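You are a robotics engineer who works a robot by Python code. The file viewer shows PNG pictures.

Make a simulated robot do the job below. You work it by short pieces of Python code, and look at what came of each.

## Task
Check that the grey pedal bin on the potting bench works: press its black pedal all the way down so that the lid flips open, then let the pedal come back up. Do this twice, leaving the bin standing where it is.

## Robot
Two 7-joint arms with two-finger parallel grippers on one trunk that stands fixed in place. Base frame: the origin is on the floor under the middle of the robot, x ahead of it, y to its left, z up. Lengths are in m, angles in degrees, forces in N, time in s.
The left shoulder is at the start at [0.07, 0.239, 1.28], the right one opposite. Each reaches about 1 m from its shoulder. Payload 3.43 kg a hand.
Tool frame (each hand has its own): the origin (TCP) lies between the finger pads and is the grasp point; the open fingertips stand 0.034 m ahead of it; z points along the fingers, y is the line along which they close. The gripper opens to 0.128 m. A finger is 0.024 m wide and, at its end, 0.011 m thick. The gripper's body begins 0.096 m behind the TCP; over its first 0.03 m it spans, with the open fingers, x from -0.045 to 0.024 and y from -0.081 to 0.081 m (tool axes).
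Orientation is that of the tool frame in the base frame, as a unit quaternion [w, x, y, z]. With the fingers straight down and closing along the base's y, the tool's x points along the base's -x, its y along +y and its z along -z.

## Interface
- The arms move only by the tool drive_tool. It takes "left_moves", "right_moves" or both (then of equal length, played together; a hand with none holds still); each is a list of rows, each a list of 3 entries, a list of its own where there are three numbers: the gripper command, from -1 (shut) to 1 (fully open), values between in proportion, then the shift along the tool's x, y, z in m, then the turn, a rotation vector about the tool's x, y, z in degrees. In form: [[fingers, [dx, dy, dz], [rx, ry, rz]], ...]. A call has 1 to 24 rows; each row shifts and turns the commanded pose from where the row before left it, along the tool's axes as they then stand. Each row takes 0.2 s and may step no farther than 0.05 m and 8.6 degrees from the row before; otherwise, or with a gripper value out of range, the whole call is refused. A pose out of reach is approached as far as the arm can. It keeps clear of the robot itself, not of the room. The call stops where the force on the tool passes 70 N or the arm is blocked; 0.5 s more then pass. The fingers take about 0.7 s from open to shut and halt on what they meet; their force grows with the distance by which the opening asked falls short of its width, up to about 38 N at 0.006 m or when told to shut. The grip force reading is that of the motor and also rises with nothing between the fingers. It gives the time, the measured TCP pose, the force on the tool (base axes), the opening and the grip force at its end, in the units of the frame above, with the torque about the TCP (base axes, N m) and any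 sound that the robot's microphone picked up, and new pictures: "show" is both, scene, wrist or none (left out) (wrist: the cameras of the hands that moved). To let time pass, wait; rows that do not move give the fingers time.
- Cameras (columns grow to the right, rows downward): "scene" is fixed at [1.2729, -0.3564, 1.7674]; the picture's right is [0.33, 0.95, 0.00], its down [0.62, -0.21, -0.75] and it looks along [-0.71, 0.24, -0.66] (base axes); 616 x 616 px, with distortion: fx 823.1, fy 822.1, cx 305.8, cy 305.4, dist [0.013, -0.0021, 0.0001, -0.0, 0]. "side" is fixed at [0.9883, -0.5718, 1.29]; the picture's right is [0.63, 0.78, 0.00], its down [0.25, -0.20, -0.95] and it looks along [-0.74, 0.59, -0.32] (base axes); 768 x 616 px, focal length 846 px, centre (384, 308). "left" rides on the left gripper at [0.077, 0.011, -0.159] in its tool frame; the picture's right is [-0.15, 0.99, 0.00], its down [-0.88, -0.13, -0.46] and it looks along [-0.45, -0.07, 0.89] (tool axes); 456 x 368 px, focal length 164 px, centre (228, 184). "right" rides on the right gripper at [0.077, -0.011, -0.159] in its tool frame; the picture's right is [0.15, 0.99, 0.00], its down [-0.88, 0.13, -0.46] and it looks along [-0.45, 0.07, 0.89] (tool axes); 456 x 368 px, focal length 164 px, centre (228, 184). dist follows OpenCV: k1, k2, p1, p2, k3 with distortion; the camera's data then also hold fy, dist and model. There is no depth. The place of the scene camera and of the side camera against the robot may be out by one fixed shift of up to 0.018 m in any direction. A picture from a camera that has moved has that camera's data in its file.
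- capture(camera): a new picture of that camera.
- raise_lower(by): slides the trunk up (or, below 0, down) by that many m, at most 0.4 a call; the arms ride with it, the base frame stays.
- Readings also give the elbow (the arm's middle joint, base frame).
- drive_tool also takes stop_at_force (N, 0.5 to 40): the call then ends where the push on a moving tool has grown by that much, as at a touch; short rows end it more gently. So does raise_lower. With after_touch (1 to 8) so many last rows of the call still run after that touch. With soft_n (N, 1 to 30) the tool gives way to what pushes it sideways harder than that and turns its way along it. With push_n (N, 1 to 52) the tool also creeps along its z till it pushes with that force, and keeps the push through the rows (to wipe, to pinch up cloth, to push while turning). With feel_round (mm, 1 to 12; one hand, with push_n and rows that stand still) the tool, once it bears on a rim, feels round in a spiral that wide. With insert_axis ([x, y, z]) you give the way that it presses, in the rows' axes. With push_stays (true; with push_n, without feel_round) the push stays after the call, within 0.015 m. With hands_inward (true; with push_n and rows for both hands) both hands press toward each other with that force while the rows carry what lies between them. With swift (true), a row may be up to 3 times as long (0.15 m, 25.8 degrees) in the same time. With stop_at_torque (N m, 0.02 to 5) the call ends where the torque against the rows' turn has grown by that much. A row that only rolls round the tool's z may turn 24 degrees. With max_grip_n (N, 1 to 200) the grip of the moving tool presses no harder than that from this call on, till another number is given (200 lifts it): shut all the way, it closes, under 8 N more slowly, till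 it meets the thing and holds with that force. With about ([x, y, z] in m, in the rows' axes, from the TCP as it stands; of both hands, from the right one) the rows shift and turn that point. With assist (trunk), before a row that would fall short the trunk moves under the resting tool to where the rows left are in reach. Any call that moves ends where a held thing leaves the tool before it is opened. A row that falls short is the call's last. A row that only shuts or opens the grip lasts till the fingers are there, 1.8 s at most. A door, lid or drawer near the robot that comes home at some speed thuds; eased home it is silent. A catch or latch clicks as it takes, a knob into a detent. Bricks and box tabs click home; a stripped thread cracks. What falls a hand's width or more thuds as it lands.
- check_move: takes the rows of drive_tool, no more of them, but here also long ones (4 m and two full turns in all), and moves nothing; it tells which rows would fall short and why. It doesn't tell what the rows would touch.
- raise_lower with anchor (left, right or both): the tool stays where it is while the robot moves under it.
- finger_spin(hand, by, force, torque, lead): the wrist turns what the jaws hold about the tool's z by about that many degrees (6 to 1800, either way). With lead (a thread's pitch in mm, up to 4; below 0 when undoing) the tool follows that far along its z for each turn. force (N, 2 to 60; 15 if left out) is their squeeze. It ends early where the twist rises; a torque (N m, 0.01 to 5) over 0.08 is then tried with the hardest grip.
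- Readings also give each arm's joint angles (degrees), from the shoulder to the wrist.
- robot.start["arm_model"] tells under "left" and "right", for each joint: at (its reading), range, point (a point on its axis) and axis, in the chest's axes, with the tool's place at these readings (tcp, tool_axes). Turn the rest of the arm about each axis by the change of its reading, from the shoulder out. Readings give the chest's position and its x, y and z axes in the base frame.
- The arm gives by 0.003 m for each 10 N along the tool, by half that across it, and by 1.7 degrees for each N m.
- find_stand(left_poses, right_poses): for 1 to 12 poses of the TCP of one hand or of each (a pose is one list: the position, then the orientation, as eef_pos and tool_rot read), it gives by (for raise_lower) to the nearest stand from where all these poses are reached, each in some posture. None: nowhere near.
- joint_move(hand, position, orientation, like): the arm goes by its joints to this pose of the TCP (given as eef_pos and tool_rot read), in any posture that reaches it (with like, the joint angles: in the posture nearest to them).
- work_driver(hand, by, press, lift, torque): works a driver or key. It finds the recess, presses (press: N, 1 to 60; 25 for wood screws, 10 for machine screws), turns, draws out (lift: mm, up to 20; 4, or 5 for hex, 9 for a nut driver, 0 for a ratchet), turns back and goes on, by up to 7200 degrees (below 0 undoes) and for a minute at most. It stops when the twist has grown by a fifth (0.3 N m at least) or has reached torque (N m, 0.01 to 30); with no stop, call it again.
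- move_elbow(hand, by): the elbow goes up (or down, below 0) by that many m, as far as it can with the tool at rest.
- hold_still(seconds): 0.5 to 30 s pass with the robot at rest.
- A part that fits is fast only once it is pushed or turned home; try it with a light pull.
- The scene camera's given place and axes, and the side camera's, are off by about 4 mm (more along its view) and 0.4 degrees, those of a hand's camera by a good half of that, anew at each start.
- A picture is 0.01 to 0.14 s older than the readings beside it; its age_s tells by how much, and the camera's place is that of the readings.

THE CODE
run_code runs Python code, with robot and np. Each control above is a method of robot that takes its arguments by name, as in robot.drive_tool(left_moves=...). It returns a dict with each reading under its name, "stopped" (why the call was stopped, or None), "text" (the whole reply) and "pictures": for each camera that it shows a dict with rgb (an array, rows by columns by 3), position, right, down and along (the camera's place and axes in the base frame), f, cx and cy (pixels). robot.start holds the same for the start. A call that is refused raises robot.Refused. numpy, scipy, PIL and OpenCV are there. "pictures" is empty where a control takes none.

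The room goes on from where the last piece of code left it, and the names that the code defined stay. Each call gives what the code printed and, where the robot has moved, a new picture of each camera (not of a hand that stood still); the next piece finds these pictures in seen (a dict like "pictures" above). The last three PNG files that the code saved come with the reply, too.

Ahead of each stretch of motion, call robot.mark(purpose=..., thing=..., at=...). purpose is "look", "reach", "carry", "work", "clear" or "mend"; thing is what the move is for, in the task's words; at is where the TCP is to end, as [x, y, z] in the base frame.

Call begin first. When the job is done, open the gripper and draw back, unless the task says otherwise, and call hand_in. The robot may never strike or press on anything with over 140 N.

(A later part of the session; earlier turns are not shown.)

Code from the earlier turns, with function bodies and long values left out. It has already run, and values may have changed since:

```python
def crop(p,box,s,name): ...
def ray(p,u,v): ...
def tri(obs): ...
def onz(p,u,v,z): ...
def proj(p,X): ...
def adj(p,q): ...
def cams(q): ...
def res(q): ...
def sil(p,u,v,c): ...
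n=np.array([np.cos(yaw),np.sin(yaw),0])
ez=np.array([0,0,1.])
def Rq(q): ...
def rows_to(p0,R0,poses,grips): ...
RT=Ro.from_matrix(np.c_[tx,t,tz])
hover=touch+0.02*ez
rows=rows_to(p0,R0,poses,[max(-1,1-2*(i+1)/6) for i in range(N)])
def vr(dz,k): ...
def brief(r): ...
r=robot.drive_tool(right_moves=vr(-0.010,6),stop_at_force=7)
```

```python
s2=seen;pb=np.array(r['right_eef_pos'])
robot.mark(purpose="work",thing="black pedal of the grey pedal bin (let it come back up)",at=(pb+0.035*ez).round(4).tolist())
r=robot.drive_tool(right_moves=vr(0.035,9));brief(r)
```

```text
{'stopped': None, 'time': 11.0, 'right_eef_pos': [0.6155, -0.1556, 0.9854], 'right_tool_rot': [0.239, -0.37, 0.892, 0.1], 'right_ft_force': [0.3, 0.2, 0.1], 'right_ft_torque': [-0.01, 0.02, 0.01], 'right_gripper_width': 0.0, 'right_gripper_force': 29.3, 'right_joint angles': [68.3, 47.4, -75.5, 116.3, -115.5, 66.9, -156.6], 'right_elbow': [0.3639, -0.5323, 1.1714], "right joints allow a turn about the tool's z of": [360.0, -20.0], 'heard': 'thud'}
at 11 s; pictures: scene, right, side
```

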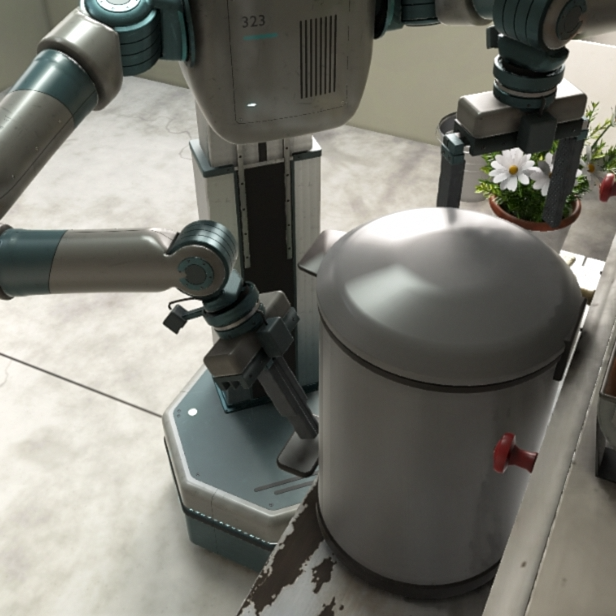

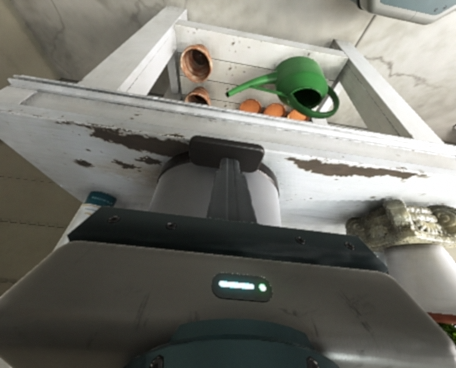

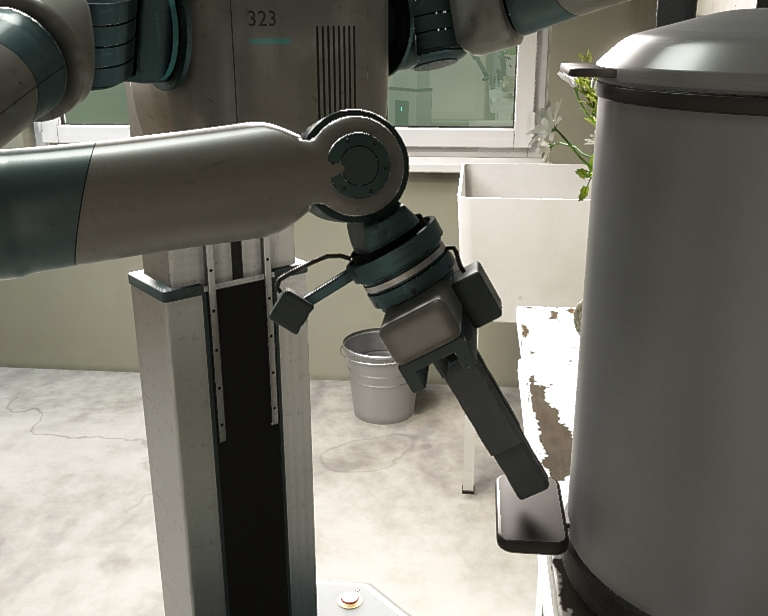

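```python
robot.mark(purpose="work",thing="black pedal of the grey pedal bin",at=pb.round(4).tolist())
r=robot.drive_tool(right_moves=vr(-0.036,9)+vr(-0.010,5),stop_at_force=20);brief(r)
```

```text
{'stopped': None, 'time': 14.0, 'right_eef_pos': [0.6159, -0.1549, 0.95], 'right_tool_rot': [0.245, -0.37, 0.89, 0.101], 'right_ft_force': [-1.5, 0.4, 19.3], 'right_ft_torque': [0.12, -0.06, -0.04], 'right_gripper_width': 0.0, 'right_gripper_force': 30.0, 'right_joint angles': [64.8, 47.2, -76.6, 114.5, -119.1, 63.2, -157.5], 'right_elbow': [0.3578, -0.5322, 1.1498], "right joints allow a turn about the tool's z of": [360.0, -20.0], 'heard': 'click'}
at 14 s; pictures: scene, right, side
```

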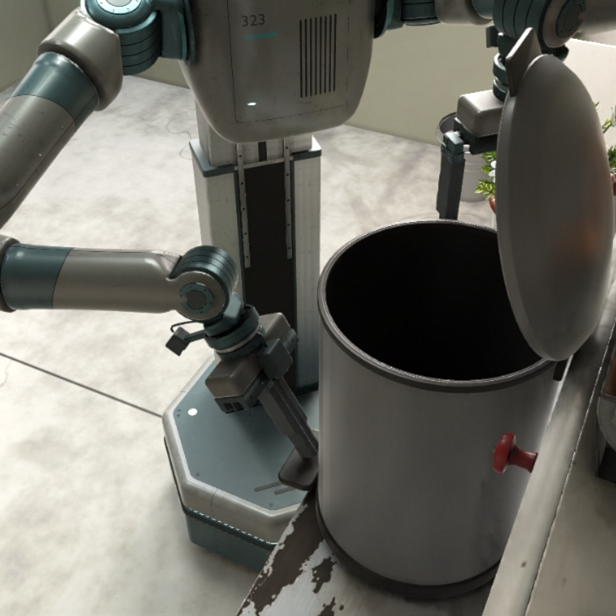

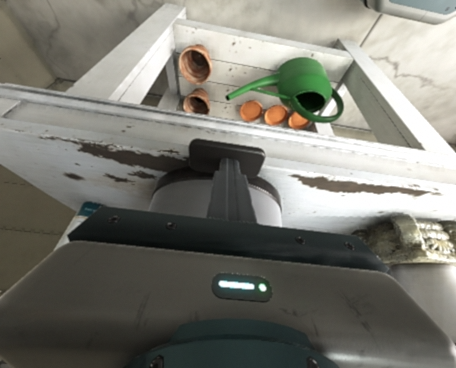

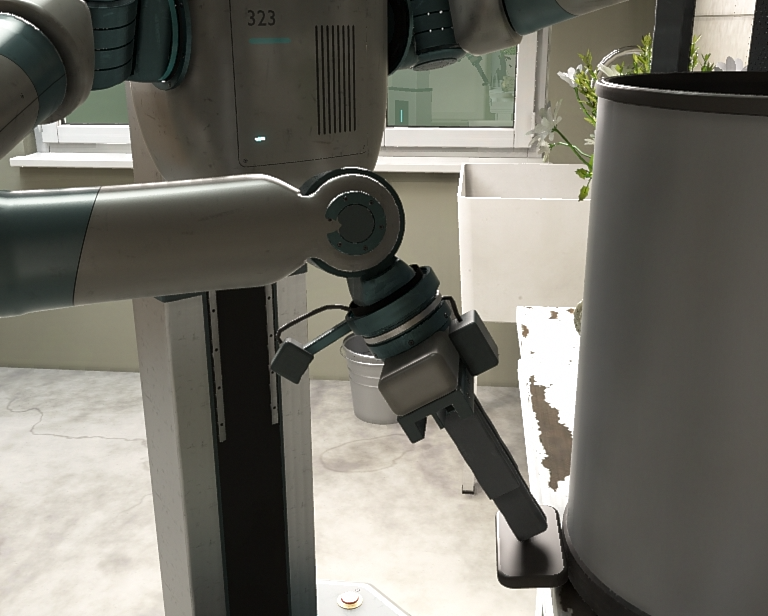

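```python
robot.mark(purpose="work",thing="black pedal of the grey pedal bin (let it come back up)",at=(pb+0.034*ez).round(4).tolist())
r=robot.drive_tool(right_moves=vr(0.024,6)+vr(0.012,9)+vr(0.010,2));brief(r)
if r['stopped'] is None:
    p0=np.array(r['right_eef_pos']);pe=p0-0.12*n+0.10*ez
    N=7;ss=[(lambda u:0.35*u+0.65*(3*u*u-2*u**3))((i+1)/N) for i in range(N)]
    rows=rows_to(p0,RT,[(p0+s*(pe-p0),RT) for s in ss],[-1,-0.5,0,0.5,1,1,1])
    robot.mark(purpose="clear",thing="grey pedal bin",at=pe.round(4).tolist())
    r=robot.drive_tool(right_moves=rows);brief(r)
```

```text
{'stopped': None, 'time': 17.9, 'right_eef_pos': [0.6153, -0.155, 0.9863], 'right_tool_rot': [0.238, -0.37, 0.893, 0.099], 'right_ft_force': [0.6, 0.4, 0.5], 'right_ft_torque': [-0.05, -0.01, 0.0], 'right_gripper_width': 0.0, 'right_gripper_force': 28.9, 'right_joint angles': [68.3, 47.4, -75.3, 116.3, -115.4, 67.1, -156.7], 'right_elbow': [0.3639, -0.531, 1.1715], "right joints allow a turn about the tool's z of": [360.0, -20.0], 'heard': 'thud'}
{'stopped': None, 'time': 20.0, 'right_eef_pos': [0.5335, -0.2397, 1.0848], 'right_tool_rot': [0.239, -0.368, 0.893, 0.097], 'right_ft_force': [-0.3, 0.0, -0.6], 'right_ft_torque': [0.03, -0.01, -0.01], 'right_gripper_width': 0.1279, 'right_gripper_force': 0.0, 'right_joint angles': [74.4, 64.0, -68.6, 131.4, -101.6, 72.1, -157.9], 'right_elbow': [0.2771, -0.6157, 1.2349], "right joints allow a turn about the tool's z of": [330.0, -10.0]}
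at 20 s; pictures: scene, right, side
```

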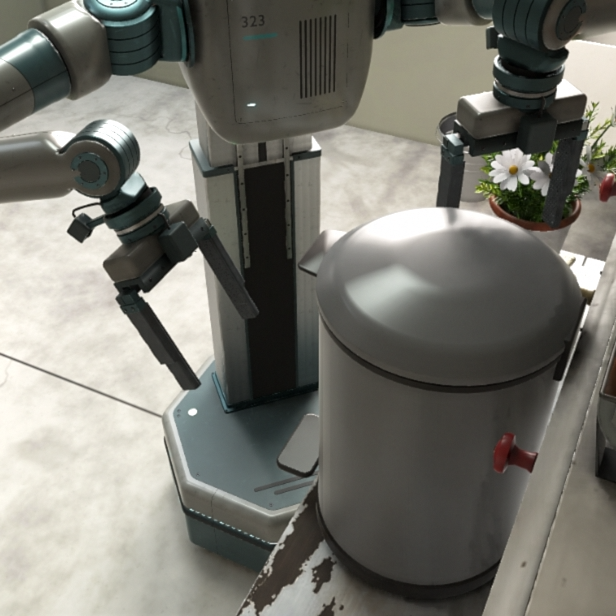

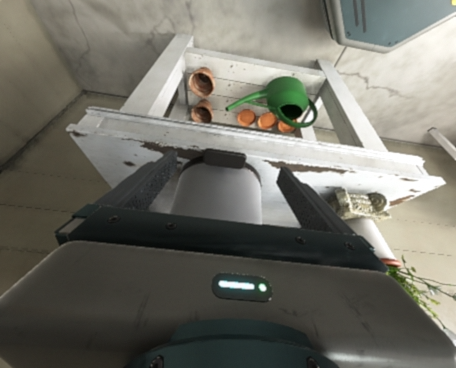

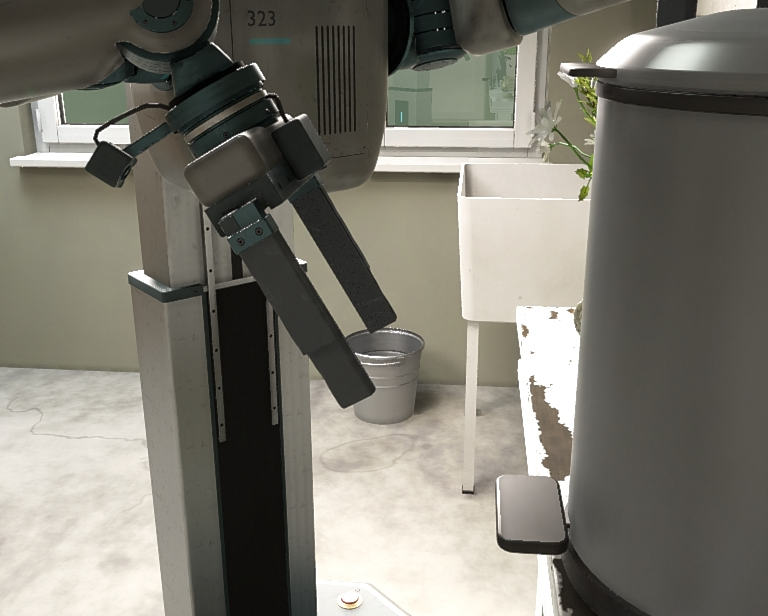

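Request:
hand_in()

```text
Handed in.
```

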